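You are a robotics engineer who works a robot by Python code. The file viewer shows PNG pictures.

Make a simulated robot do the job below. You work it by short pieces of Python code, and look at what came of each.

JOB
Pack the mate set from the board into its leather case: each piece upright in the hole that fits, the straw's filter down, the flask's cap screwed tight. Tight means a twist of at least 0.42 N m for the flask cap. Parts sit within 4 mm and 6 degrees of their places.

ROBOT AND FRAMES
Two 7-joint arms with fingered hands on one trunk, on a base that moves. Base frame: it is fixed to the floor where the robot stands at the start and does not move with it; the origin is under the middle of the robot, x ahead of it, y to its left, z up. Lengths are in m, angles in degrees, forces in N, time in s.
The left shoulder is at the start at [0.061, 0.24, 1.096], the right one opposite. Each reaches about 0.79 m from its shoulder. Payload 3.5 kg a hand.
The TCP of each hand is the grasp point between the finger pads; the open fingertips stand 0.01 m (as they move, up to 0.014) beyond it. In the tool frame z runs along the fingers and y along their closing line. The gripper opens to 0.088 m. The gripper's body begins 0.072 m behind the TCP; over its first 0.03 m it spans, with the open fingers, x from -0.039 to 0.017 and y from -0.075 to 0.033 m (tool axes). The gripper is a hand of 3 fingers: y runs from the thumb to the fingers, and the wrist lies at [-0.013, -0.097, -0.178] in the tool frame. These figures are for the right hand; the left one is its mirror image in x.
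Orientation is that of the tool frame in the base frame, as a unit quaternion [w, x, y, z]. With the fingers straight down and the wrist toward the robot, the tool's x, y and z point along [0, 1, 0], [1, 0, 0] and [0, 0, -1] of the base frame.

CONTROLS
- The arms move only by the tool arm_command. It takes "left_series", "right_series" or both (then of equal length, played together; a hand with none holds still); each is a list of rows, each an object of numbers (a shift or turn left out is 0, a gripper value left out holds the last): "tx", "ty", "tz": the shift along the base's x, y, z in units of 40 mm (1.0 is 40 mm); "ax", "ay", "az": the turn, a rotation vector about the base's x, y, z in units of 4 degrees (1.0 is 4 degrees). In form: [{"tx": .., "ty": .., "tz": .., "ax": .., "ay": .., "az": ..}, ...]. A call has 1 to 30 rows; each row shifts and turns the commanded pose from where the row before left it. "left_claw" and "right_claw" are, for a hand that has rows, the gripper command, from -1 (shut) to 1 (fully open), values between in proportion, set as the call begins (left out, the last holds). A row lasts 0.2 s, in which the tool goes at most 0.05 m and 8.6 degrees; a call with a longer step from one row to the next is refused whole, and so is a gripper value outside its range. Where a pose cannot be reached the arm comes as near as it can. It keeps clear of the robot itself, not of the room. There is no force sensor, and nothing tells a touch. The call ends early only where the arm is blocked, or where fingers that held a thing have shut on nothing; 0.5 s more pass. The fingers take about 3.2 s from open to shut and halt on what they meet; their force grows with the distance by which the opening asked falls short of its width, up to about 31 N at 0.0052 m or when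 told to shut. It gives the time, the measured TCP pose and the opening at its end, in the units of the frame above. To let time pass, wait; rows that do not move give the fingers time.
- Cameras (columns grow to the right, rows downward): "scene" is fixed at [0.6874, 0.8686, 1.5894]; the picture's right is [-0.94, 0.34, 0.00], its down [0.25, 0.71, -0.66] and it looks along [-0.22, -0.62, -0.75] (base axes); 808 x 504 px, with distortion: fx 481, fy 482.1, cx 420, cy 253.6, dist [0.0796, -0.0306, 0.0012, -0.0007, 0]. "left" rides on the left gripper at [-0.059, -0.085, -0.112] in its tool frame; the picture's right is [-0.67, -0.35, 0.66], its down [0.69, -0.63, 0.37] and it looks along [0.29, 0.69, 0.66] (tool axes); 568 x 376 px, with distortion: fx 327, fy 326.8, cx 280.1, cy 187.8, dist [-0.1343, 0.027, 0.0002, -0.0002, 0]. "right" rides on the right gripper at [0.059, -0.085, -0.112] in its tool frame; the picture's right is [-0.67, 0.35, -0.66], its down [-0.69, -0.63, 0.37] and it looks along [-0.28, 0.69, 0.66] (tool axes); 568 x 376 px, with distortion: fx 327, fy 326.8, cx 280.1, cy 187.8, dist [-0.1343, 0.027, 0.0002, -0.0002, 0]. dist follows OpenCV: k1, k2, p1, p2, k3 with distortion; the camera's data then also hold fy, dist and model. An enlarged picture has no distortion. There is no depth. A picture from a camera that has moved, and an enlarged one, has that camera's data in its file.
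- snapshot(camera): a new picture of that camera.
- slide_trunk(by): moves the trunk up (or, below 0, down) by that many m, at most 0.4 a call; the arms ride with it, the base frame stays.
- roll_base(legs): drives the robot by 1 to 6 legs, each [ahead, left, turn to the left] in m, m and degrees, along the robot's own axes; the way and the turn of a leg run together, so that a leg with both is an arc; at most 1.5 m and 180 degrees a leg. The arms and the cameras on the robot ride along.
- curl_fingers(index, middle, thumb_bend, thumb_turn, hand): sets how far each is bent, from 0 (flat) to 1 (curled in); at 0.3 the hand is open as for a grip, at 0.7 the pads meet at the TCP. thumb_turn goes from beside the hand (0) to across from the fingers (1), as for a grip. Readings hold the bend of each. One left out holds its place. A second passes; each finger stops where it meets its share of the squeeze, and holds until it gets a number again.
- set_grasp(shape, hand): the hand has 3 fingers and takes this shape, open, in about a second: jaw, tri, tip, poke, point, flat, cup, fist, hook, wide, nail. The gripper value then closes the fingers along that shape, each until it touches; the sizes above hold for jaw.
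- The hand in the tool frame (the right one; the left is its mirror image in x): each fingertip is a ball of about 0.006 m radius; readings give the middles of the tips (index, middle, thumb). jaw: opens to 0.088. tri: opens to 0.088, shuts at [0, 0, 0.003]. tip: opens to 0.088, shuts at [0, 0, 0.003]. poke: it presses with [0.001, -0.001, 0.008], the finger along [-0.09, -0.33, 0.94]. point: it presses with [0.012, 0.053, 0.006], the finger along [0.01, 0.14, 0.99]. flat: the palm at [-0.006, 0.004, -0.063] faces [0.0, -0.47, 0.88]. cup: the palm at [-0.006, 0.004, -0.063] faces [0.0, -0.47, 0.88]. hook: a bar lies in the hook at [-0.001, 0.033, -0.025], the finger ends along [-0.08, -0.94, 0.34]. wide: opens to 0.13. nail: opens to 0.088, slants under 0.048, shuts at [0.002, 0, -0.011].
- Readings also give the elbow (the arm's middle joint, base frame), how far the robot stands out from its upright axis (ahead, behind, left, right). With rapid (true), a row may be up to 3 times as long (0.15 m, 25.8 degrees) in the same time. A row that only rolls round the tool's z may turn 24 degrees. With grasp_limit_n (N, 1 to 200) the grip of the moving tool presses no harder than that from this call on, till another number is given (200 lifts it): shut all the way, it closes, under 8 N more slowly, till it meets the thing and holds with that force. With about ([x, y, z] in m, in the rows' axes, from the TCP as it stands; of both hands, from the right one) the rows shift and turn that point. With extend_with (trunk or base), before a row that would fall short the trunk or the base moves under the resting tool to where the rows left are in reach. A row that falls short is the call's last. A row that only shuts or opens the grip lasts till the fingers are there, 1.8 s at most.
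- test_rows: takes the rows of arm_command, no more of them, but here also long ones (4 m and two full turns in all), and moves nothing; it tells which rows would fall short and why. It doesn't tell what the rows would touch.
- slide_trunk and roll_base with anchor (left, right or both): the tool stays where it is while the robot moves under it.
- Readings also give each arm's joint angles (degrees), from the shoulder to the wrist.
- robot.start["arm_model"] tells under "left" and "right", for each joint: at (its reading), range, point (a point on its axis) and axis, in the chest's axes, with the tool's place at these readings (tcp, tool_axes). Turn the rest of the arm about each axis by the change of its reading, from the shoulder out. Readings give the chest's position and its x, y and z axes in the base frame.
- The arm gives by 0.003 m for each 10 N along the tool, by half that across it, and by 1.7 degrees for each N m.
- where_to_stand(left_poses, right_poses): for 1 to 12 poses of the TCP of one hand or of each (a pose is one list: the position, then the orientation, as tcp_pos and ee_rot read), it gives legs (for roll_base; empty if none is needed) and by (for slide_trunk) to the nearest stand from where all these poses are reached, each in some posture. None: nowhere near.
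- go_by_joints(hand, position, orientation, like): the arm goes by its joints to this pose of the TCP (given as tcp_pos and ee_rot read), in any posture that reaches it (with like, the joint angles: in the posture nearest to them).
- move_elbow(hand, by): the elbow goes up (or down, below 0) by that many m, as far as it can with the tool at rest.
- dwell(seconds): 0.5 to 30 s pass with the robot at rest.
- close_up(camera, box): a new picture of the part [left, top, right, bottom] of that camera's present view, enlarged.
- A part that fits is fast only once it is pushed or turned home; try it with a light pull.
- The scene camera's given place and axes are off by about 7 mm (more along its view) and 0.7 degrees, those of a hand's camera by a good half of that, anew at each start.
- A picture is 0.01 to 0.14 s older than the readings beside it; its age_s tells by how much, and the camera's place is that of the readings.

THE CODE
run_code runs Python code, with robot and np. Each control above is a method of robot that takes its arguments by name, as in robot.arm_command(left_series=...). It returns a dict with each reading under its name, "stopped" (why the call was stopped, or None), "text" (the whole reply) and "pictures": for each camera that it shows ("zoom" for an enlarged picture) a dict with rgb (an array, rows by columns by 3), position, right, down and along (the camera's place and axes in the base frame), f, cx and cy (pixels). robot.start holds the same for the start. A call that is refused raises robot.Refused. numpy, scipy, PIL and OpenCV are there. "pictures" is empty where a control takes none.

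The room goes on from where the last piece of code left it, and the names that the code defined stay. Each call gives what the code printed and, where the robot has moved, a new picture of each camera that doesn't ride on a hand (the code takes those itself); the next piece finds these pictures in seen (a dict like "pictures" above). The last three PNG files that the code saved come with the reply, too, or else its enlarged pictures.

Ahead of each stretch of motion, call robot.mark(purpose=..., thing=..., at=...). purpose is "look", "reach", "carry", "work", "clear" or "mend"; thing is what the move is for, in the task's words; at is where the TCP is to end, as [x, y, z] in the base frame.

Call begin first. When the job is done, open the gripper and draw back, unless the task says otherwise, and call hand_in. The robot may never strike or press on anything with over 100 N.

Request:
begin()

```text
The code runs in /workdir/runs/start0.
time: 0.0
left_tcp_pos: [0.3628, 0.428, 1.0542]
left_ee_rot: [0.0, 0.707, 0.707, -0.001]
left_grip_width: 0.0877
left_shape: jaw
left_bend: [0.3, 0.3, 0.3, 0.97]
left_fingertips: [[-0.0052, 0.0485, 0.0022], [0.0087, 0.0503, 0.003], [0.0002, -0.0494, 0.0018]]
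left_joint angles: [-26.4, 84.1, 67.7, 126.6, 121.6, -99.6, 57.4]
left_elbow: [0.0286, 0.5421, 1.1064]
right_tcp_pos: [0.3381, 0.0625, 1.1389]
right_ee_rot: [0.001, 0.707, 0.707, -0.002]
right_grip_width: 0.0874
right_shape: jaw
right_bend: [0.3, 0.3, 0.3, 0.97]
right_fingertips: [[0.0041, 0.0486, 0.0025], [-0.0092, 0.05, 0.0028], [0.0002, -0.049, 0.0008]]
right_joint angles: [144.1, 37.3, -73.7, 113.3, -117.7, 114.2, -109.7]
right_elbow: [0.3005, -0.2347, 1.3413]
trunk travel left (down, up): [-0.179, 0.275]
robot x, y, heading: [0.0022, -0.0018, -0.2]
stands out: [0.427, 0.23, 0.608, 0.302]
chest position: [0.0334, 0.0022, 1.0993]
chest axes: [[0.9795, -0.0004, -0.2013], [0.0, 1.0, -0.0018], [0.2013, 0.0018, 0.9795]]
at 0 s; pictures: scene
```

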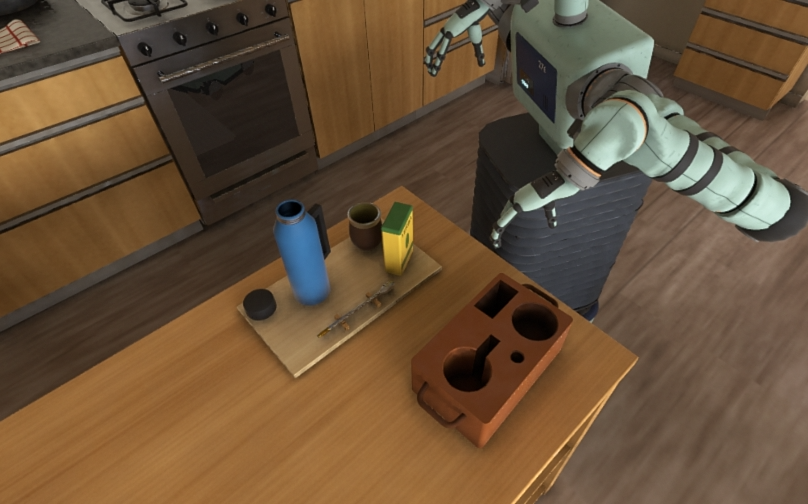

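```python
from PIL import Image
import cv2, json
print({k:(v if k not in('pictures','arm_model','text') else '...') for k,v in robot.start.items()})
print(robot.start['arm_model'])
p=robot.start['pictures']['scene']; print({k:v for k,v in p.items() if k!='rgb'})
Z={}
def zoom(name,cam,box):
    r=robot.close_up(camera=cam,box=box); z=r['pictures']['zoom']; Z[name]=z
    Image.fromarray(z['rgb']).save(name+'.png'); print(name,z['rgb'].shape,{k:v for k,v in z.items() if k!='rgb'}); return z
zoom('board','scene',[225,185,455,385])
zoom('case','scene',[395,260,595,460])
```

```text
{'stopped': None, 'text': '...', 'time': 0.0, 'left_tcp_pos': [0.3628, 0.428, 1.0542], 'left_ee_rot': [0.0, 0.707, 0.707, -0.001], 'left_grip_width': 0.0877, 'left_shape': 'jaw', 'left_bend': [0.3, 0.3, 0.3, 0.97], 'left_fingertips': [[-0.0052, 0.0485, 0.0022], [0.0087, 0.0503, 0.003], [0.0002, -0.0494, 0.0018]], 'left_joint angles': [-26.4, 84.1, 67.7, 126.6, 121.6, -99.6, 57.4], 'left_elbow': [0.0286, 0.5421, 1.1064], 'right_tcp_pos': [0.3381, 0.0625, 1.1389], 'right_ee_rot': [0.001, 0.707, 0.707, -0.002], 'right_grip_width': 0.0874, 'right_shape': 'jaw', 'right_bend': [0.3, 0.3, 0.3, 0.97], 'right_fingertips': [[0.0041, 0.0486, 0.0025], [-0.0092, 0.05, 0.0028], [0.0002, -0.049, 0.0008]], 'right_joint angles': [144.1, 37.3, -73.7, 113.3, -117.7, 114.2, -109.7], 'right_elbow': [0.3005, -0.2347, 1.3413], 'trunk travel left (down, up)': [-0.179, 0.275], 'robot x, y, heading': [0.0022, -0.0018, -0.2], 'stands out': [0.427, 0.23, 0.608, 0.302], 'chest position': [0.0334, 0.0022, 1.0993], 'chest axes': [[0.9795, -0.0004, -0.2013], [0.0, 1.0, -0.0018], [0.2013, 0.0018, 0.9795]], 'pictures': '...', 'arm_model': '...'}
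{'left': {'at': [-26.35, 84.07, 67.74, 126.59, 121.57, -99.57, 57.36], 'range': [[-66.0, 170.0], [-23.0, 147.0], [-147.0, 147.0], [2.0, 144.0], [-164.0, 164.0], [-164.0, 164.0], [-172.0, 172.0]], 'point': [[0.0372, 0.171, 0.0011], [0.0283, 0.2378, 0.0032], [0.0126, 0.3266, -0.0025], [-0.0035, 0.5386, 0.0038], [0.0668, 0.5233, 0.0672], [0.1988, 0.436, 0.1802], [0.2401, 0.4361, 0.1439]], 'axis': [[0.001, -0.9548, -0.2972], [0.897, 0.1323, -0.4218], [0.1745, -0.9826, 0.063], [0.6762, 0.0731, -0.7331], [-0.6787, 0.4488, -0.5813], [-0.8574, -0.4657, -0.2189], [-0.7512, -0.0013, 0.6601]], 'slides': [False, False, False, False, False, False, False], 'tcp': [0.3297, 0.4237, 0.0256], 'tool_axes': [[0.0008, 1.0, 0.0028], [0.9793, -0.0013, 0.2027], [0.2027, 0.0026, -0.9793]]}, 'right': {'at': [144.06, 37.32, -73.7, 113.32, -117.74, 114.22, -109.67], 'range': [[-66.0, 170.0], [-23.0, 147.0], [-147.0, 147.0], [2.0, 144.0], [-164.0, 164.0], [-164.0, 164.0], [-172.0, 172.0]], 'point': [[0.0373, -0.175, 0.0005], [0.049, -0.2318, 0.0349], [0.0986, -0.2413, 0.1097], [0.2134, -0.235, 0.2888], [0.2048, -0.1396, 0.2949], [0.1565, 0.0449, 0.2576], [0.1977, 0.045, 0.2212]], 'axis': [[-0.0003, -0.9559, 0.2938], [0.811, -0.1722, -0.5592], [0.5492, -0.1054, 0.829], [-0.835, -0.1096, 0.5393], [-0.2487, 0.9494, -0.192], [-0.1641, 0.2934, -0.9418], [0.7503, 0.0023, -0.6611]], 'slides': [False, False, False, False, False, False, False], 'tcp': [0.2872, 0.0581, 0.1029], 'tool_axes': [[-0.0012, 1.0, 0.0022], [0.9795, 0.0007, 0.2014], [0.2014, 0.0024, -0.9795]]}}
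{'position': array([0.6874, 0.8686, 1.5894]), 'right': array([-0.9421,  0.3354,  0.    ]), 'down': array([ 0.2514,  0.7062, -0.6619]), 'along': array([-0.222 , -0.6236, -0.7496]), 'f': 481.0, 'cx': 420.0, 'cy': 253.6, 'fy': 482.1, 'dist': array([ 0.0796, -0.0306,  0.0012, -0.0007,  0.    ]), 'model': 'radial', 'age_s': 0.092}
board (507, 808, 3) {'position': array([0.6874, 0.8686, 1.5894]), 'right': array([-0.9421,  0.3354,  0.    ]), 'down': array([ 0.2514,  0.7062, -0.6619]), 'along': array([-0.222 , -0.6236, -0.7496]), 'f': 1227.4, 'cx': 604.8, 'cy': 174.2, 'age_s': 0.092}
case (507, 808, 3) {'position': array([0.6874, 0.8686, 1.5894]), 'right': array([-0.9421,  0.3354,  0.    ]), 'down': array([ 0.2514,  0.7062, -0.6619]), 'along': array([-0.222 , -0.6236, -0.7496]), 'f': 1239.4, 'cx': 212.6, 'cy': -16.2, 'age_s': 0.092}
at 0 s; pictures: board.png, case.png
```

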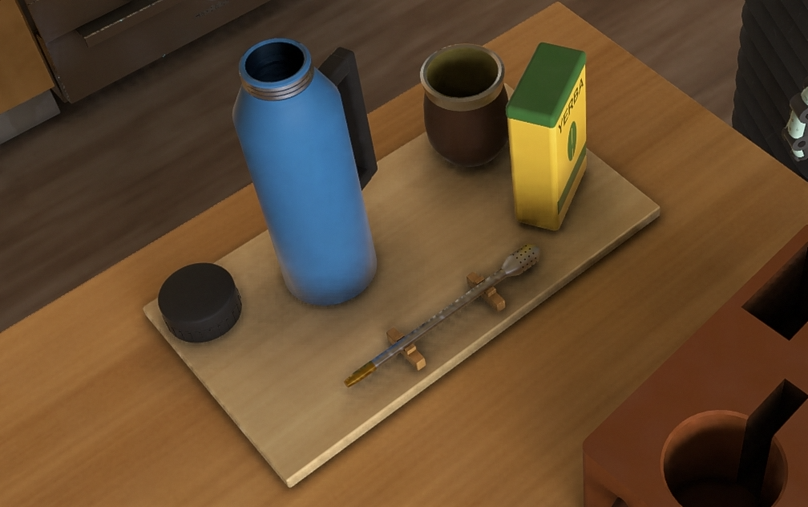

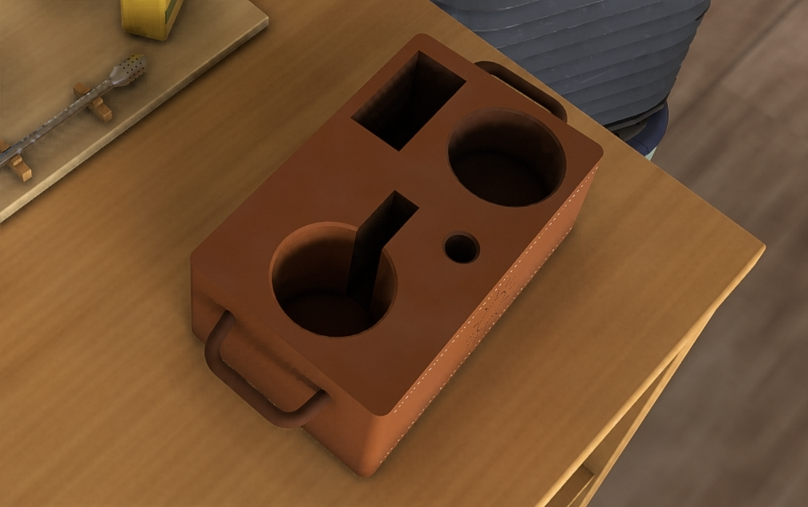

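```python
def snap(name,cam):
    r=robot.snapshot(camera=cam); z=r['pictures'][cam]; Z[name]=z
    Image.fromarray(z['rgb']).save(name+'.png'); print(name,z['rgb'].shape,{k:v for k,v in z.items() if k!='rgb'}); return z
snap('L0','left');snap('R0','right');snap('S0','scene')
```

```text
L0 (376, 568, 3) {'position': array([0.2775, 0.369 , 1.1674]), 'right': array([-0.3496, -0.6707, -0.6542]), 'down': array([-0.6296,  0.6852, -0.3661]), 'along': array([ 0.6938,  0.2839, -0.6618]), 'f': 327.0, 'cx': 280.1, 'cy': 187.8, 'fy': 326.8, 'dist': array([-0.1343,  0.027 ,  0.0002, -0.0002,  0.    ]), 'model': 'radial', 'age_s': 0.055}
R0 (376, 568, 3) {'position': array([0.2519, 0.1216, 1.2525]), 'right': array([ 0.3504, -0.6681,  0.6564]), 'down': array([-0.6283, -0.6874, -0.3643]), 'along': array([ 0.6946, -0.2849, -0.6606]), 'f': 327.0, 'cx': 280.1, 'cy': 187.8, 'fy': 326.8, 'dist': array([-0.1343,  0.027 ,  0.0002, -0.0002,  0.    ]), 'model': 'radial', 'age_s': 0.035}
S0 (504, 808, 3) {'position': array([0.6874, 0.8686, 1.5894]), 'right': array([-0.9421,  0.3354,  0.    ]), 'down': array([ 0.2514,  0.7062, -0.6619]), 'along': array([-0.222 , -0.6236, -0.7496]), 'f': 481.0, 'cx': 420.0, 'cy': 253.6, 'fy': 482.1, 'dist': array([ 0.0796, -0.0306,  0.0012, -0.0007,  0.    ]), 'model': 'radial', 'age_s': 0.092}
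at 0 s; pictures: L0.png, R0.png, S0.png
```

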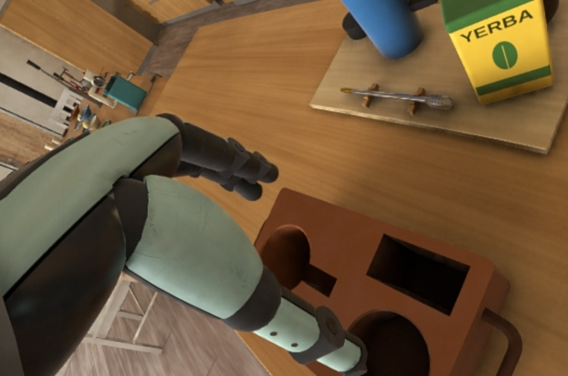

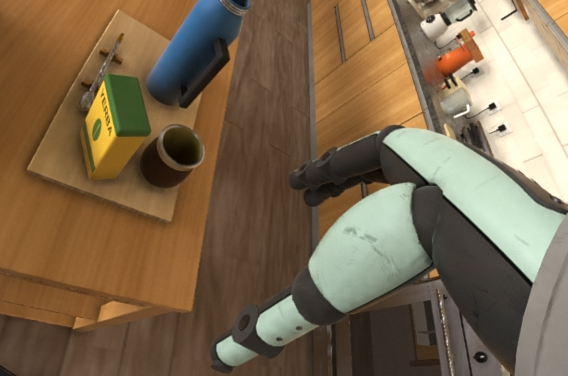

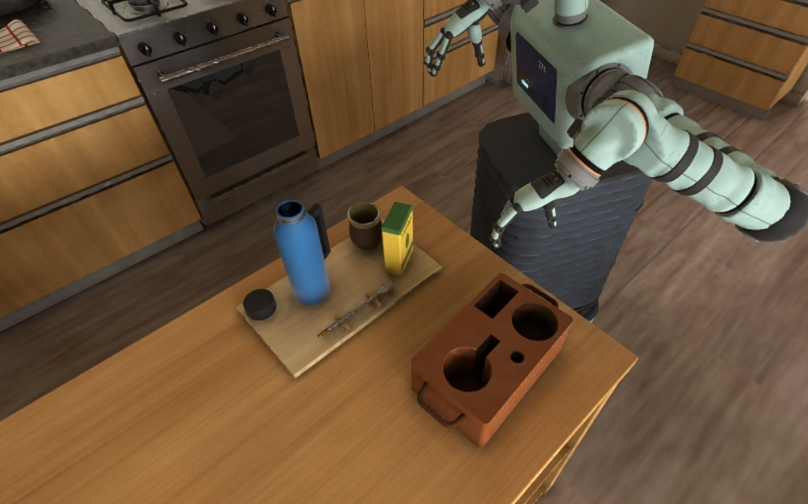

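```python
zoom('Lb','left',[300,0,568,178]);zoom('Lc','left',[240,170,550,376]);zoom('Rb','right',[0,0,330,230]);
```

```text
Lb (377, 568, 3) {'position': array([0.2775, 0.369 , 1.1674]), 'right': array([-0.3496, -0.6707, -0.6542]), 'down': array([-0.6296,  0.6852, -0.3661]), 'along': array([ 0.6938,  0.2839, -0.6618]), 'f': 588.6, 'cx': -35.8, 'cy': 394.1, 'age_s': 0.055}
Lc (377, 568, 3) {'position': array([0.2775, 0.369 , 1.1674]), 'right': array([-0.3496, -0.6707, -0.6542]), 'down': array([-0.6296,  0.6852, -0.3661]), 'along': array([ 0.6938,  0.2839, -0.6618]), 'f': 520.7, 'cx': 69.7, 'cy': 31.3, 'age_s': 0.055}
Rb (377, 568, 3) {'position': array([0.2519, 0.1216, 1.2525]), 'right': array([ 0.3504, -0.6681,  0.6564]), 'down': array([-0.6283, -0.6874, -0.3643]), 'along': array([ 0.6946, -0.2849, -0.6606]), 'f': 465.2, 'cx': 477.2, 'cy': 309.7, 'age_s': 0.035}
at 0 s; pictures: Lb.png, Lc.png, Rb.png
```

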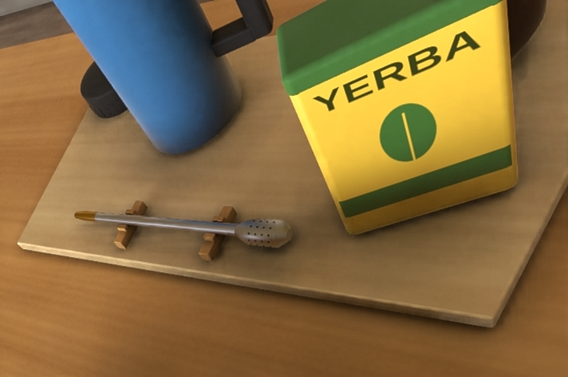

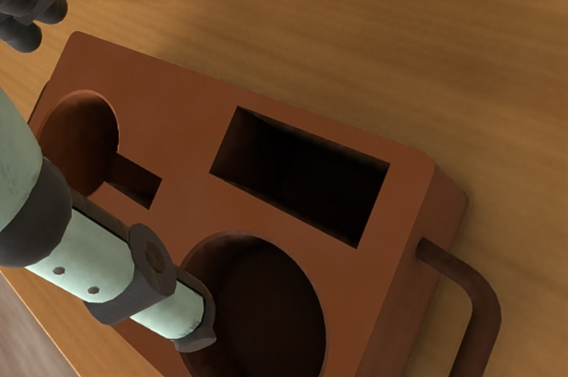

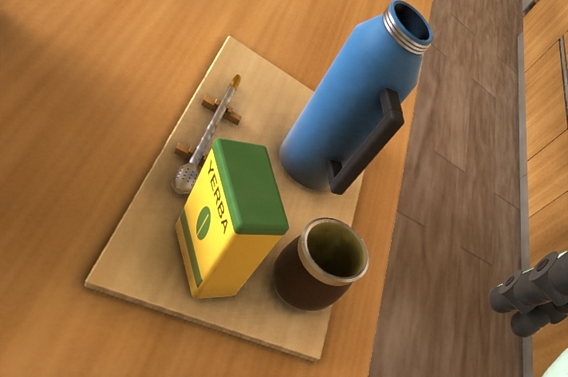

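```python
zoom('Sc1','scene',[455,262,590,352]);zoom('Sc2','scene',[405,325,545,415]);zoom('Sc3','scene',[405,375,535,455]);
```

```text
Sc1 (507, 808, 3) {'position': array([0.6874, 0.8686, 1.5894]), 'right': array([-0.9421,  0.3354,  0.    ]), 'down': array([ 0.2514,  0.7062, -0.6619]), 'along': array([-0.222 , -0.6236, -0.7496]), 'f': 2722.2, 'cx': -171.6, 'cy': -46.9, 'age_s': 0.092}
Sc2 (507, 808, 3) {'position': array([0.6874, 0.8686, 1.5894]), 'right': array([-0.9421,  0.3354,  0.    ]), 'down': array([ 0.2514,  0.7062, -0.6619]), 'along': array([-0.222 , -0.6236, -0.7496]), 'f': 2746.9, 'cx': 91.9, 'cy': -404.0, 'age_s': 0.092}
Sc3 (507, 808, 3) {'position': array([0.6874, 0.8686, 1.5894]), 'right': array([-0.9421,  0.3354,  0.    ]), 'down': array([ 0.2514,  0.7062, -0.6619]), 'along': array([-0.222 , -0.6236, -0.7496]), 'f': 3014.4, 'cx': 93.4, 'cy': -743.5, 'age_s': 0.092}
at 0 s; pictures: Sc1.png, Sc2.png, Sc3.png
```

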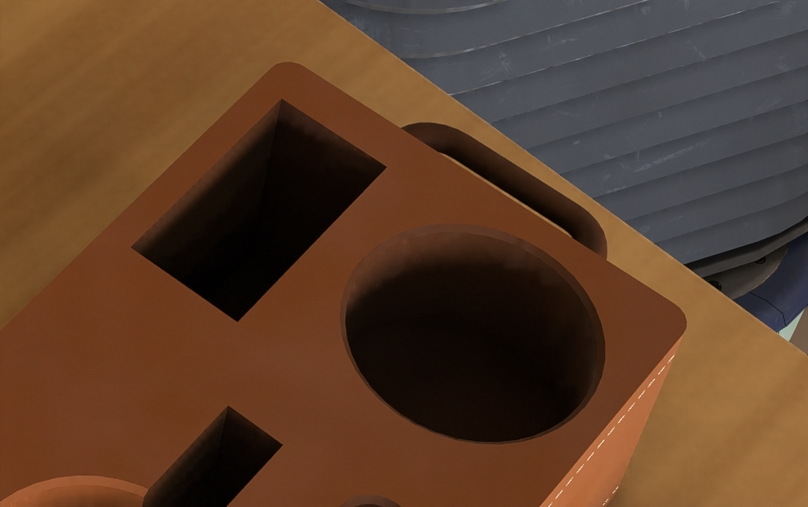

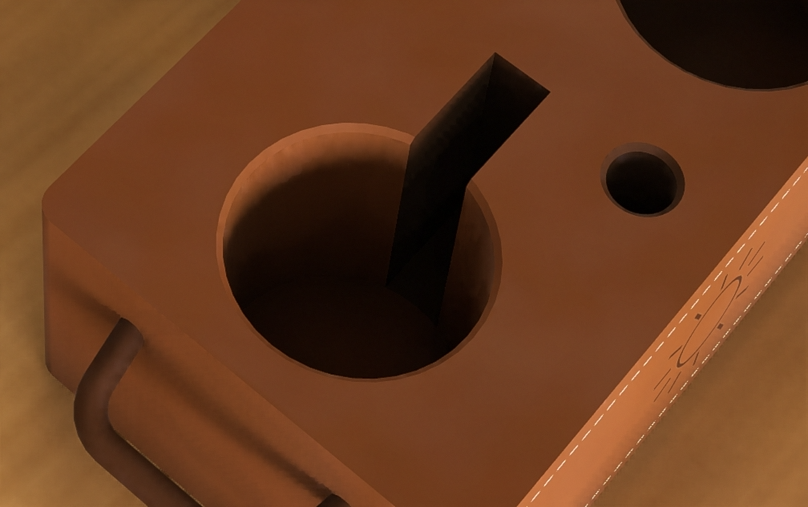

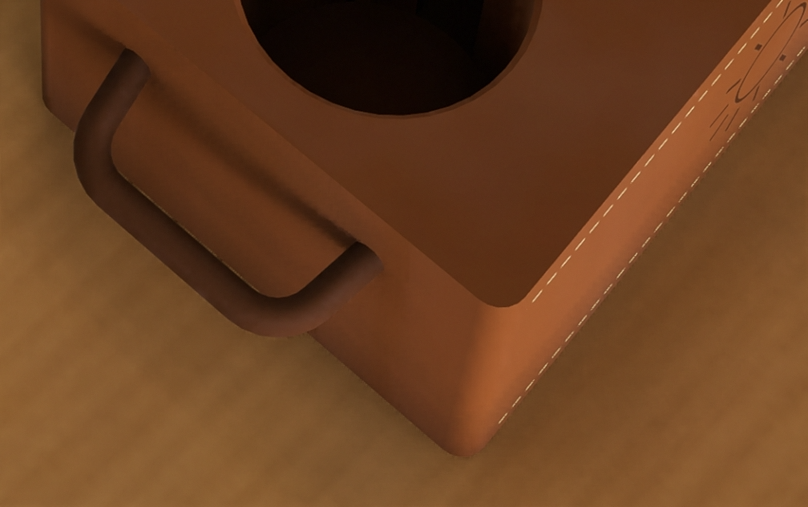

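```python
zoom('Sb1','scene',[320,190,455,285]);zoom('Sb2','scene',[280,275,415,380]);zoom('Sb3','scene',[225,190,345,325]);
```

```text
Sb1 (507, 808, 3) {'position': array([0.6874, 0.8686, 1.5894]), 'right': array([-0.9421,  0.3354,  0.    ]), 'down': array([ 0.2514,  0.7062, -0.6619]), 'along': array([-0.222 , -0.6236, -0.7496]), 'f': 2574.5, 'cx': 576.9, 'cy': 338.9, 'age_s': 0.092}
Sb2 (507, 808, 3) {'position': array([0.6874, 0.8686, 1.5894]), 'right': array([-0.9421,  0.3354,  0.    ]), 'down': array([ 0.2514,  0.7062, -0.6619]), 'along': array([-0.222 , -0.6236, -0.7496]), 'f': 2338.4, 'cx': 753.8, 'cy': -102.8, 'age_s': 0.092}
Sb3 (507, 808, 3) {'position': array([0.6874, 0.8686, 1.5894]), 'right': array([-0.9421,  0.3354,  0.    ]), 'down': array([ 0.2514,  0.7062, -0.6619]), 'along': array([-0.222 , -0.6236, -0.7496]), 'f': 1816.4, 'cx': 908.4, 'cy': 238.8, 'age_s': 0.092}
at 0 s; pictures: Sb1.png, Sb2.png, Sb3.png
```

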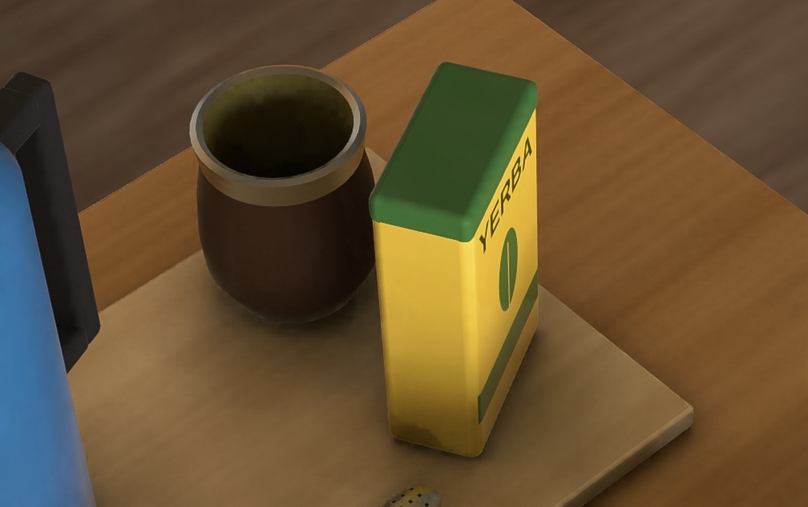

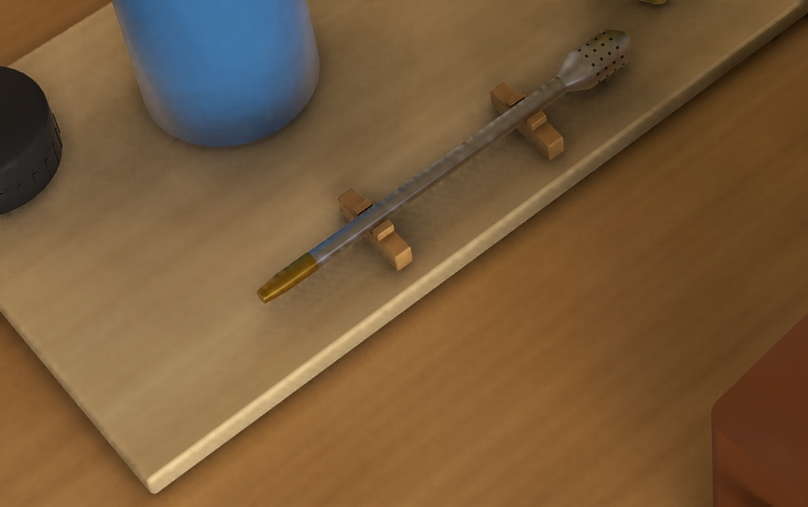

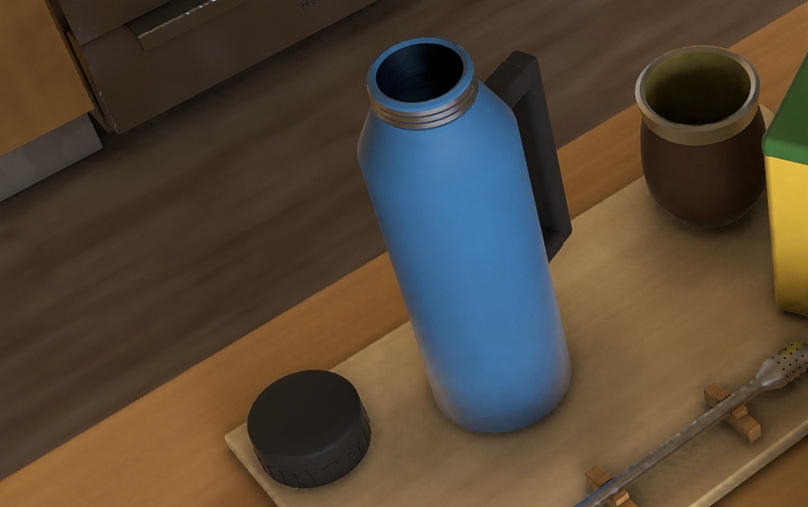

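```python
zoom('Rb1','right',[20,65,230,230]);zoom('Rb2','right',[70,0,260,120]);zoom('Lc1','left',[270,180,480,320]);
```

```text
Rb1 (377, 568, 3) {'position': array([0.2519, 0.1216, 1.2525]), 'right': array([ 0.3504, -0.6681,  0.6564]), 'down': array([-0.6283, -0.6874, -0.3643]), 'along': array([ 0.6946, -0.2849, -0.6606]), 'f': 671.1, 'cx': 633.5, 'cy': 281.5, 'age_s': 0.035}
Rb2 (377, 568, 3) {'position': array([0.2519, 0.1216, 1.2525]), 'right': array([ 0.3504, -0.6681,  0.6564]), 'down': array([-0.6283, -0.6874, -0.3643]), 'along': array([ 0.6946, -0.2849, -0.6606]), 'f': 870.9, 'cx': 621.8, 'cy': 557.4, 'age_s': 0.035}
Lc1 (377, 568, 3) {'position': array([0.2775, 0.369 , 1.1674]), 'right': array([-0.3496, -0.6707, -0.6542]), 'down': array([-0.6296,  0.6852, -0.3661]), 'along': array([ 0.6938,  0.2839, -0.6618]), 'f': 815.4, 'cx': 27.7, 'cy': 20.4, 'age_s': 0.055}
at 0 s; pictures: Rb1.png, Rb2.png, Lc1.png
```

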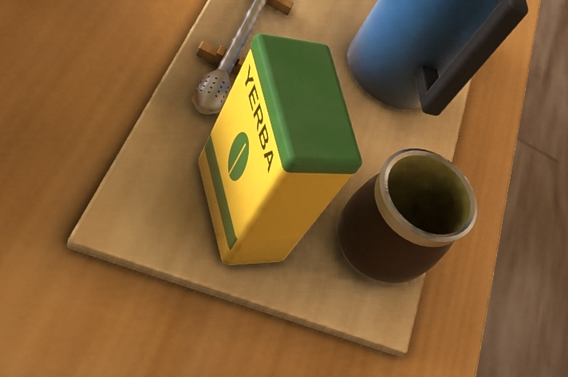

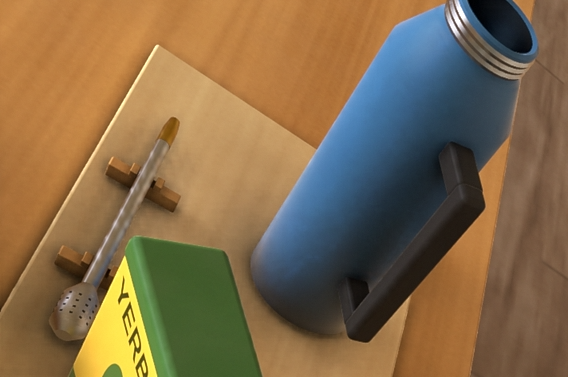

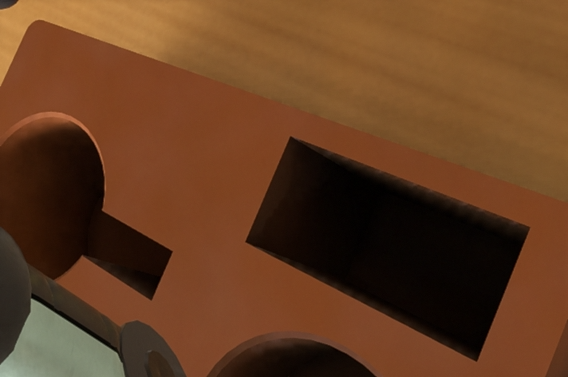

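```python
zoom('ShL','scene',[470,165,605,255]);zoom('ShR','scene',[395,0,530,85]);zoom('St','scene',[540,300,675,390]);
```

```text
ShL (507, 808, 3) {'position': array([0.6874, 0.8686, 1.5894]), 'right': array([-0.9421,  0.3354,  0.    ]), 'down': array([ 0.2514,  0.7062, -0.6619]), 'along': array([-0.222 , -0.6236, -0.7496]), 'f': 2722.2, 'cx': -255.4, 'cy': 498.8, 'age_s': 0.092}
ShR (507, 808, 3) {'position': array([0.6874, 0.8686, 1.5894]), 'right': array([-0.9421,  0.3354,  0.    ]), 'down': array([ 0.2514,  0.7062, -0.6619]), 'along': array([-0.222 , -0.6236, -0.7496]), 'f': 2911.0, 'cx': 149.6, 'cy': 1509.0, 'age_s': 0.092}
St (507, 808, 3) {'position': array([0.6874, 0.8686, 1.5894]), 'right': array([-0.9421,  0.3354,  0.    ]), 'down': array([ 0.2514,  0.7062, -0.6619]), 'along': array([-0.222 , -0.6236, -0.7496]), 'f': 2729.6, 'cx': -643.1, 'cy': -257.0, 'age_s': 0.092}
at 0 s; pictures: ShL.png, ShR.png, St.png
```

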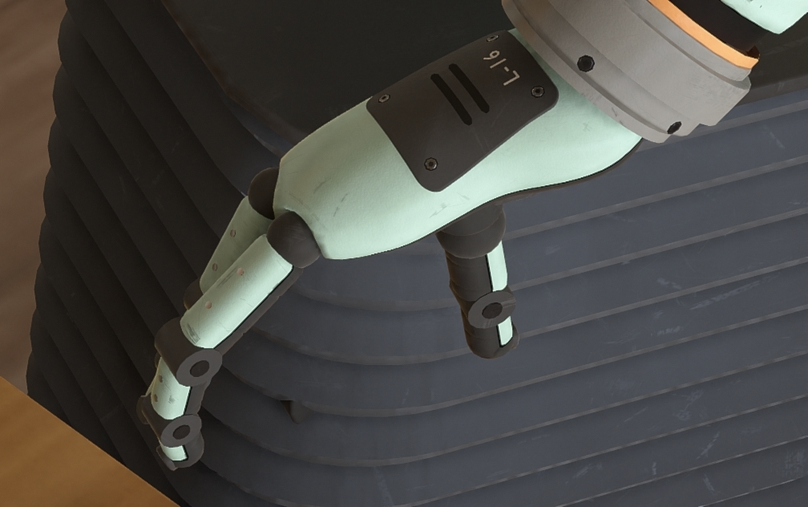

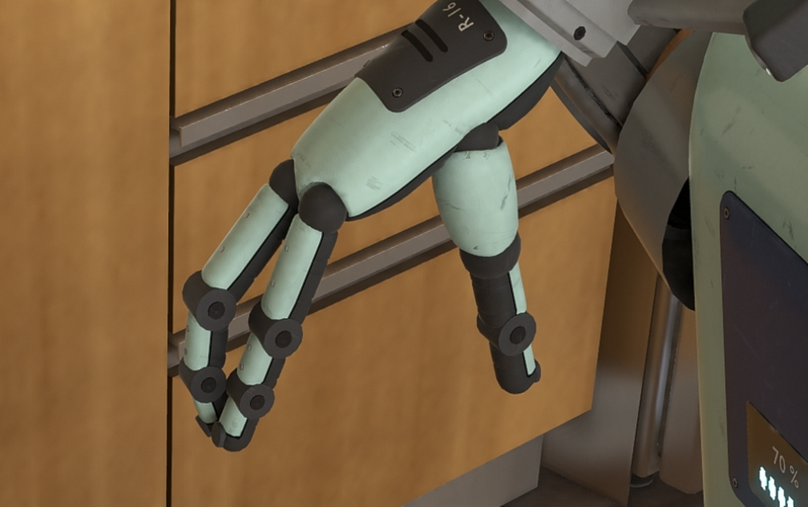

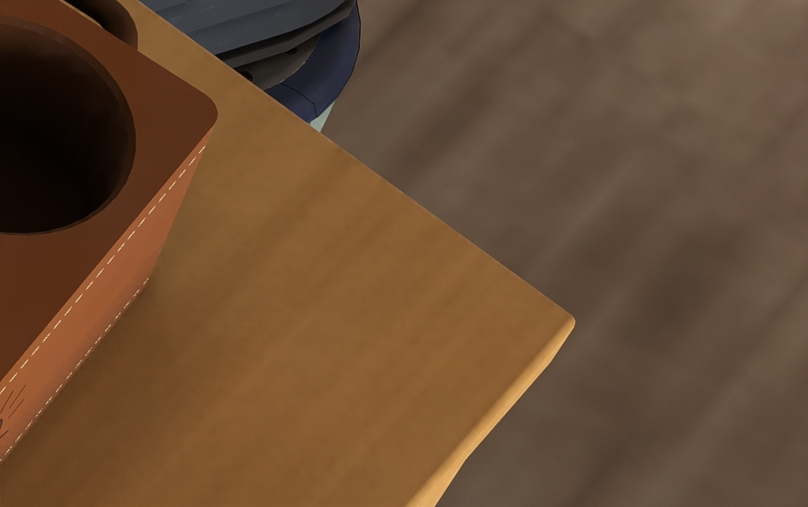

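```python
from scipy.spatial.transform import Rotation as Rot
from scipy.optimize import least_squares
np.set_printoptions(precision=4,suppress=True,linewidth=160)
def Rq(q): return Rot.from_quat([q[1],q[2],q[3],q[0]]).as_matrix()
def qR(R):
    q=Rot.from_matrix(R).as_quat(); return [float(q[3]),float(q[0]),float(q[1]),float(q[2])]
def camR(z):
    M=np.array([z['right'],z['down'],z['along']]).T; U,_,V=np.linalg.svd(M); return U@V
CORR={'S':np.zeros(6),'L':np.zeros(6),'R':np.zeros(6)}
def kind(n): return 'S' if n in('board','case') else n[0]
def pose(n,corr=None):
    z=Z[n]; c=(corr or CORR)[kind(n)]; R=camR(z)
    return np.array(z['position'])+R@c[:3], R@Rot.from_rotvec(c[3:]).as_matrix()
def Kof(z): return np.array([[z['f'],0,z['cx']],[0,z.get('fy',z['f']),z['cy']],[0,0,1.]])
def proj(n,P,corr=None):
    z=Z[n]; o,R=pose(n,corr); P=np.atleast_2d(P); c=(P-o)@R; x=c[:,0]/c[:,2]; y=c[:,1]/c[:,2]
    if 'dist' in z and z['dist'] is not None:
        k1,k2,p1,p2,k3=z['dist']; r2=x*x+y*y; d=1+k1*r2+k2*r2**2+k3*r2**3
        x,y=x*d+2*p1*x*y+p2*(r2+2*x*x), y*d+p1*(r2+2*y*y)+2*p2*x*y
    return np.c_[z['f']*x+z['cx'],z.get('fy',z['f'])*y+z['cy']]
def ray(n,uv,corr=None):
    z=Z[n]; o,R=pose(n,corr)
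    if 'dist' in z and z['dist'] is not None:
        xy=cv2.undistortPointsIter(np.array([[uv]],float),Kof(z),np.array(z['dist'],float),None,None,(3,50,1e-9))[0,0]
    else: xy=[(uv[0]-z['cx'])/z['f'],(uv[1]-z['cy'])/z['f']]
    d=R@np.array([xy[0],xy[1],1]); return o,d/np.linalg.norm(d)
def onz(n,uv,h):
    o,d=ray(n,uv); return o+d*(h-o[2])/d[2]
def tri(obs,corr=None):
    A=np.zeros((3,3));b=np.zeros(3);rs=[ray(n,uv,corr) for n,uv in obs]
    for o,d in rs: M=np.eye(3)-np.outer(d,d);A+=M;b+=M@o
    P=np.linalg.solve(A,b); return P,np.array([np.linalg.norm(np.cross(P-o,d))*1000 for o,d in rs])
F={'A':[('Sc1',(282,99)),('Lc1',(529,226))],'B':[('Sc1',(387,167)),('Lc1',(477,361))],'C':[('Sc1',(237,322)),('Lc1',(246,241))],'D':[('Sc1',(131,247)),('Lc1',(291,136))],
's1':[('Sc1',(228,406)),('Lc1',(172,251))],'s2':[('Sc1',(283,444)),('Lc1',(152,300))],
'b1':[('Sb1',(692,408)),('Rb1',(68,241)),('Lb',(495,320))],'b2':[('Sb2',(150,482)),('Rb2',(157,45)),('Lb',(18,243))],
'tip':[('Sb2',(261,297)),('Rb2',(174,119)),('Lb',(75,215))],
'gourd':[('Sb1',(278.5,125)),('Rb1',(428,195))],'neck':[('Sb3',(421,74)),('Rb',(411,22))],
'tab':[('board',(559,2)),('R0',(193,311))]}
for k,v in F.items(): print(k,*tri(v))
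s=robot.start
for h,n in(('left','ShL'),('right','ShR'),('left','L0'),('right','R0')):
    P=np.array(s[h+'_tcp_pos'])+np.array(s[h+'_fingertips'])@Rq(s[h+'_ee_rot']).T
    print(n,proj(n,P))
```

```text
A [0.3563 0.3827 0.8737] [3.4712 3.4712]
B [0.3355 0.4208 0.8728] [2.276 2.276]
C [0.4093 0.4608 0.8762] [2.5892 2.5892]
D [0.4294 0.423  0.8768] [3.4004 3.4004]
s1 [0.4252 0.4886 0.8774] [2.2251 2.2251]
s2 [0.415  0.5065 0.8772] [1.8564 1.8564]
b1 [0.4203 0.246  0.7876] [5.8632 2.0722 5.0462]
b2 [0.7628 0.399  0.7915] [4.1571 2.2834 5.3837]
tip [0.7073 0.3443 0.8081] [4.6199 2.0412 5.1969]
gourd [0.553  0.1278 0.8803] [4.065 4.065]
neck [0.6955 0.2249 1.0225] [3.2895 3.2895]
tab [ 0.4168 -0.0502  0.7771] [8.4167 8.4167]
ShL [[150.2602 394.3377]
 [165.9395 433.2474]
 [477.4548 321.0656]]
ShR [[195.5374 410.5557]
 [176.7331 392.1073]
 [478.3723 348.0701]]
L0 [[267.1305 178.7593]
 [251.3691 193.9541]
 [341.3666 348.1696]]
R0 [[293.6468 179.7952]
 [309.0484 194.2862]
 [219.5891 344.5614]]
at 0 s; pictures: none, as the robot has not moved
```

```python
def draw(n,pts=(),lines=(),out=None,gain=1.0,scale=1,crop=None):
    im=Z[n]['rgb'].astype(float)
    if gain!=1: im=255*(im/255)**(1/gain)
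    im=im.clip(0,255).astype(np.uint8); off=np.zeros(2)
    if crop: im=im[crop[1]:crop[3],crop[0]:crop[2]]; off=np.array(crop[:2])
    im=cv2.resize(im,None,fx=scale,fy=scale,interpolation=cv2.INTER_CUBIC).copy()
    T=lambda P:((proj(n,P)-off+0.5)*scale-0.5)
    for P in pts:
        for u in T(P): cv2.circle(im,(int(u[0]*16),int(u[1]*16)),32,(255,0,0),-1,cv2.LINE_AA,4)
    for L in lines:
        cv2.polylines(im,[(T(L)*16).astype(np.int32)],False,(0,255,255),1,cv2.LINE_AA,4)
    if out: Image.fromarray(im).save(out+'.png')
    return im
def tips(s,h): return np.array(s[h+'_tcp_pos'])+np.array(s[h+'_fingertips'])@Rq(s[h+'_ee_rot']).T
def ball(n,P,r=0.006):
    o,R=pose(n); d=(P-o)/np.linalg.norm(P-o); a=np.cross(d,R[:,1]);a/=np.linalg.norm(a);b=np.cross(d,a);t=np.linspace(0,2*np.pi,40)[:,None]
    return P+r*(np.cos(t)*a+np.sin(t)*b)
zoom('Lf','left',[200,140,400,376]);zoom('Rf','right',[170,140,370,376])
ims=[draw(n,[tips(s,h)],[ball(n,P) for P in tips(s,h)],gain=1.6,scale=2,crop=[130,0,440,377]) for h,n in(('left','Lf'),('right','Rf'))]
Image.fromarray(np.hstack(ims)).save('o1.png')
draw('ShL',[tips(s,'left')],[ball('ShL',P) for P in tips(s,'left')],'o2',1.6)
draw('ShR',[tips(s,'right')],[ball('ShR',P) for P in tips(s,'right')],'o3',1.6);
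```

```text
Lf (377, 568, 3) {'position': array([0.2775, 0.369 , 1.1674]), 'right': array([-0.3496, -0.6707, -0.6542]), 'down': array([-0.6296,  0.6852, -0.3661]), 'along': array([ 0.6938,  0.2839, -0.6618]), 'f': 492.5, 'cx': 251.1, 'cy': 73.6, 'age_s': 0.055}
Rf (377, 568, 3) {'position': array([0.2519, 0.1216, 1.2525]), 'right': array([ 0.3504, -0.6681,  0.6564]), 'down': array([-0.6283, -0.6874, -0.3643]), 'along': array([ 0.6946, -0.2849, -0.6606]), 'f': 494.2, 'cx': 300.5, 'cy': 73.5, 'age_s': 0.035}
at 0 s; pictures: o1.png, o2.png, o3.png
```

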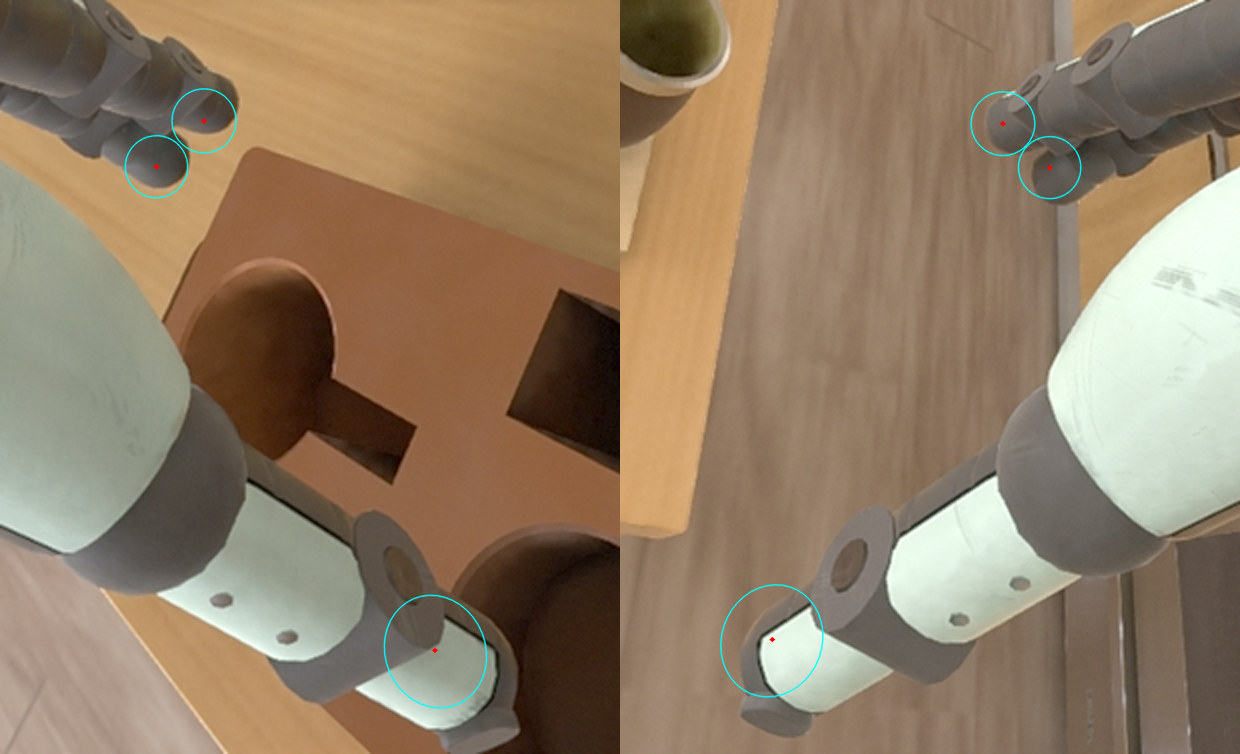

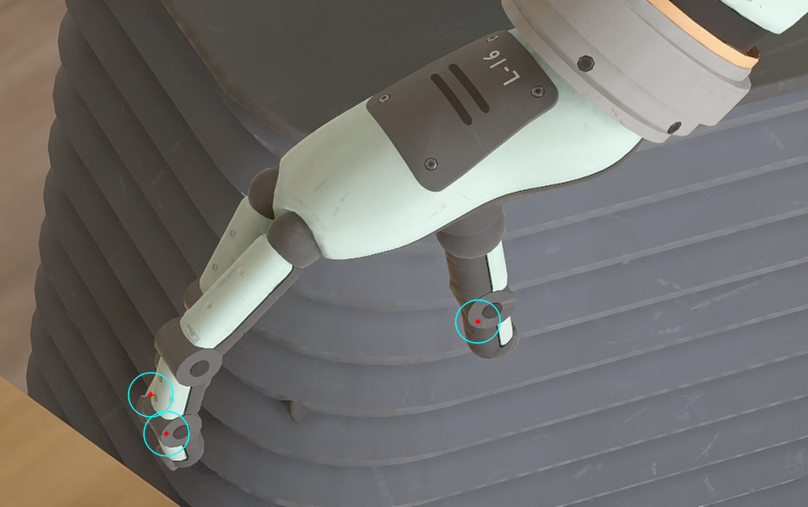

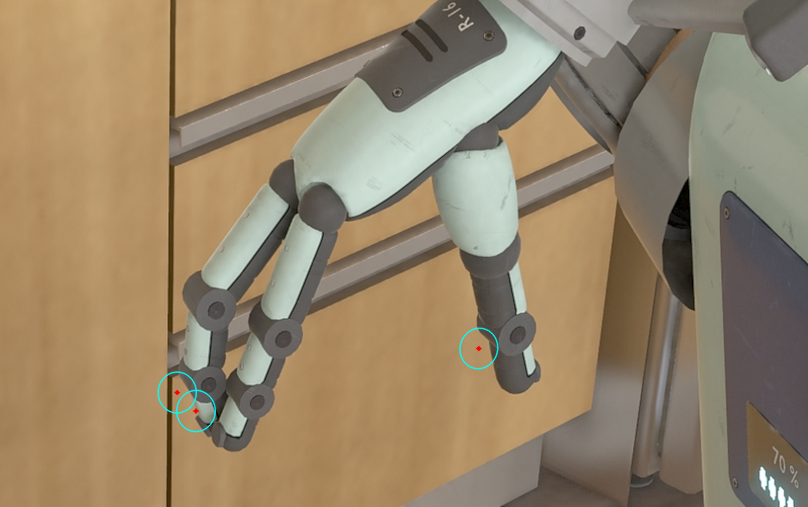

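```python
zoom('Ls1','left',[300,65,395,128]);zoom('Ls2','left',[390,70,490,135]);zoom('Ly','left',[440,0,568,160]);
zoom('Rs1','right',[75,0,170,65]);zoom('Rs2','right',[15,110,125,190]);zoom('Rg','right',[125,115,225,230]);zoom('Rn','right',[185,0,280,63]);zoom('Rt','right',[150,280,245,343]);
Image.fromarray(np.vstack([np.hstack([Z['Ls1']['rgb'],Z['Ls2']['rgb']]),np.hstack([Z['Ly']['rgb'],Z['Rt']['rgb']])])).save('o1.png')
Image.fromarray(np.vstack([np.hstack([Z['Rs1']['rgb'],Z['Rs2']['rgb']]),np.hstack([Z['Rg']['rgb'],Z['Rn']['rgb']])])).save('o2.png')
zoom('Ss','scene',[285,265,420,350]);
```

```text
Ls1 (377, 568, 3) {'position': array([0.2775, 0.369 , 1.1674]), 'right': array([-0.3496, -0.6707, -0.6542]), 'down': array([-0.6296,  0.6852, -0.3661]), 'along': array([ 0.6938,  0.2839, -0.6618]), 'f': 1827.7, 'cx': -105.1, 'cy': 712.8, 'age_s': 0.055}
Ls2 (377, 568, 3) {'position': array([0.2775, 0.369 , 1.1674]), 'right': array([-0.3496, -0.6707, -0.6542]), 'down': array([-0.6296,  0.6852, -0.3661]), 'along': array([ 0.6938,  0.2839, -0.6618]), 'f': 1617.0, 'cx': -554.1, 'cy': 636.4, 'age_s': 0.055}
Ly (377, 568, 3) {'position': array([0.2775, 0.369 , 1.1674]), 'right': array([-0.3496, -0.6707, -0.6542]), 'down': array([-0.6296,  0.6852, -0.3661]), 'along': array([ 0.6938,  0.2839, -0.6618]), 'f': 647.4, 'cx': -99.0, 'cy': 433.4, 'age_s': 0.055}
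Rs1 (377, 568, 3) {'position': array([0.2519, 0.1216, 1.2525]), 'right': array([ 0.3504, -0.6681,  0.6564]), 'down': array([-0.6283, -0.6874, -0.3643]), 'along': array([ 0.6946, -0.2849, -0.6606]), 'f': 1518.4, 'cx': 1076.5, 'cy': 967.8, 'age_s': 0.035}
Rs2 (377, 568, 3) {'position': array([0.2519, 0.1216, 1.2525]), 'right': array([ 0.3504, -0.6681,  0.6564]), 'down': array([-0.6283, -0.6874, -0.3643]), 'along': array([ 0.6946, -0.2849, -0.6606]), 'f': 1390.3, 'cx': 1247.3, 'cy': 366.4, 'age_s': 0.035}
Rg (377, 568, 3) {'position': array([0.2519, 0.1216, 1.2525]), 'right': array([ 0.3504, -0.6681,  0.6564]), 'down': array([-0.6283, -0.6874, -0.3643]), 'along': array([ 0.6946, -0.2849, -0.6606]), 'f': 1032.0, 'cx': 625.5, 'cy': 238.7, 'age_s': 0.035}
Rn (377, 568, 3) {'position': array([0.2519, 0.1216, 1.2525]), 'right': array([ 0.3504, -0.6681,  0.6564]), 'down': array([-0.6283, -0.6874, -0.3643]), 'along': array([ 0.6946, -0.2849, -0.6606]), 'f': 1714.5, 'cx': 548.4, 'cy': 1044.7, 'age_s': 0.035}
Rt (377, 568, 3) {'position': array([0.2519, 0.1216, 1.2525]), 'right': array([ 0.3504, -0.6681,  0.6564]), 'down': array([-0.6283, -0.6874, -0.3643]), 'along': array([ 0.6946, -0.2849, -0.6606]), 'f': 1749.1, 'cx': 745.7, 'cy': -499.7, 'age_s': 0.035}
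Ss (507, 808, 3) {'position': array([0.6874, 0.8686, 1.5894]), 'right': array([-0.9421,  0.3354,  0.    ]), 'down': array([ 0.2514,  0.7062, -0.6619]), 'along': array([-0.222 , -0.6236, -0.7496]), 'f': 2882.5, 'cx': 805.7, 'cy': -67.4, 'age_s': 0.092}
at 0 s; pictures: o1.png, o2.png, Ss.png
```

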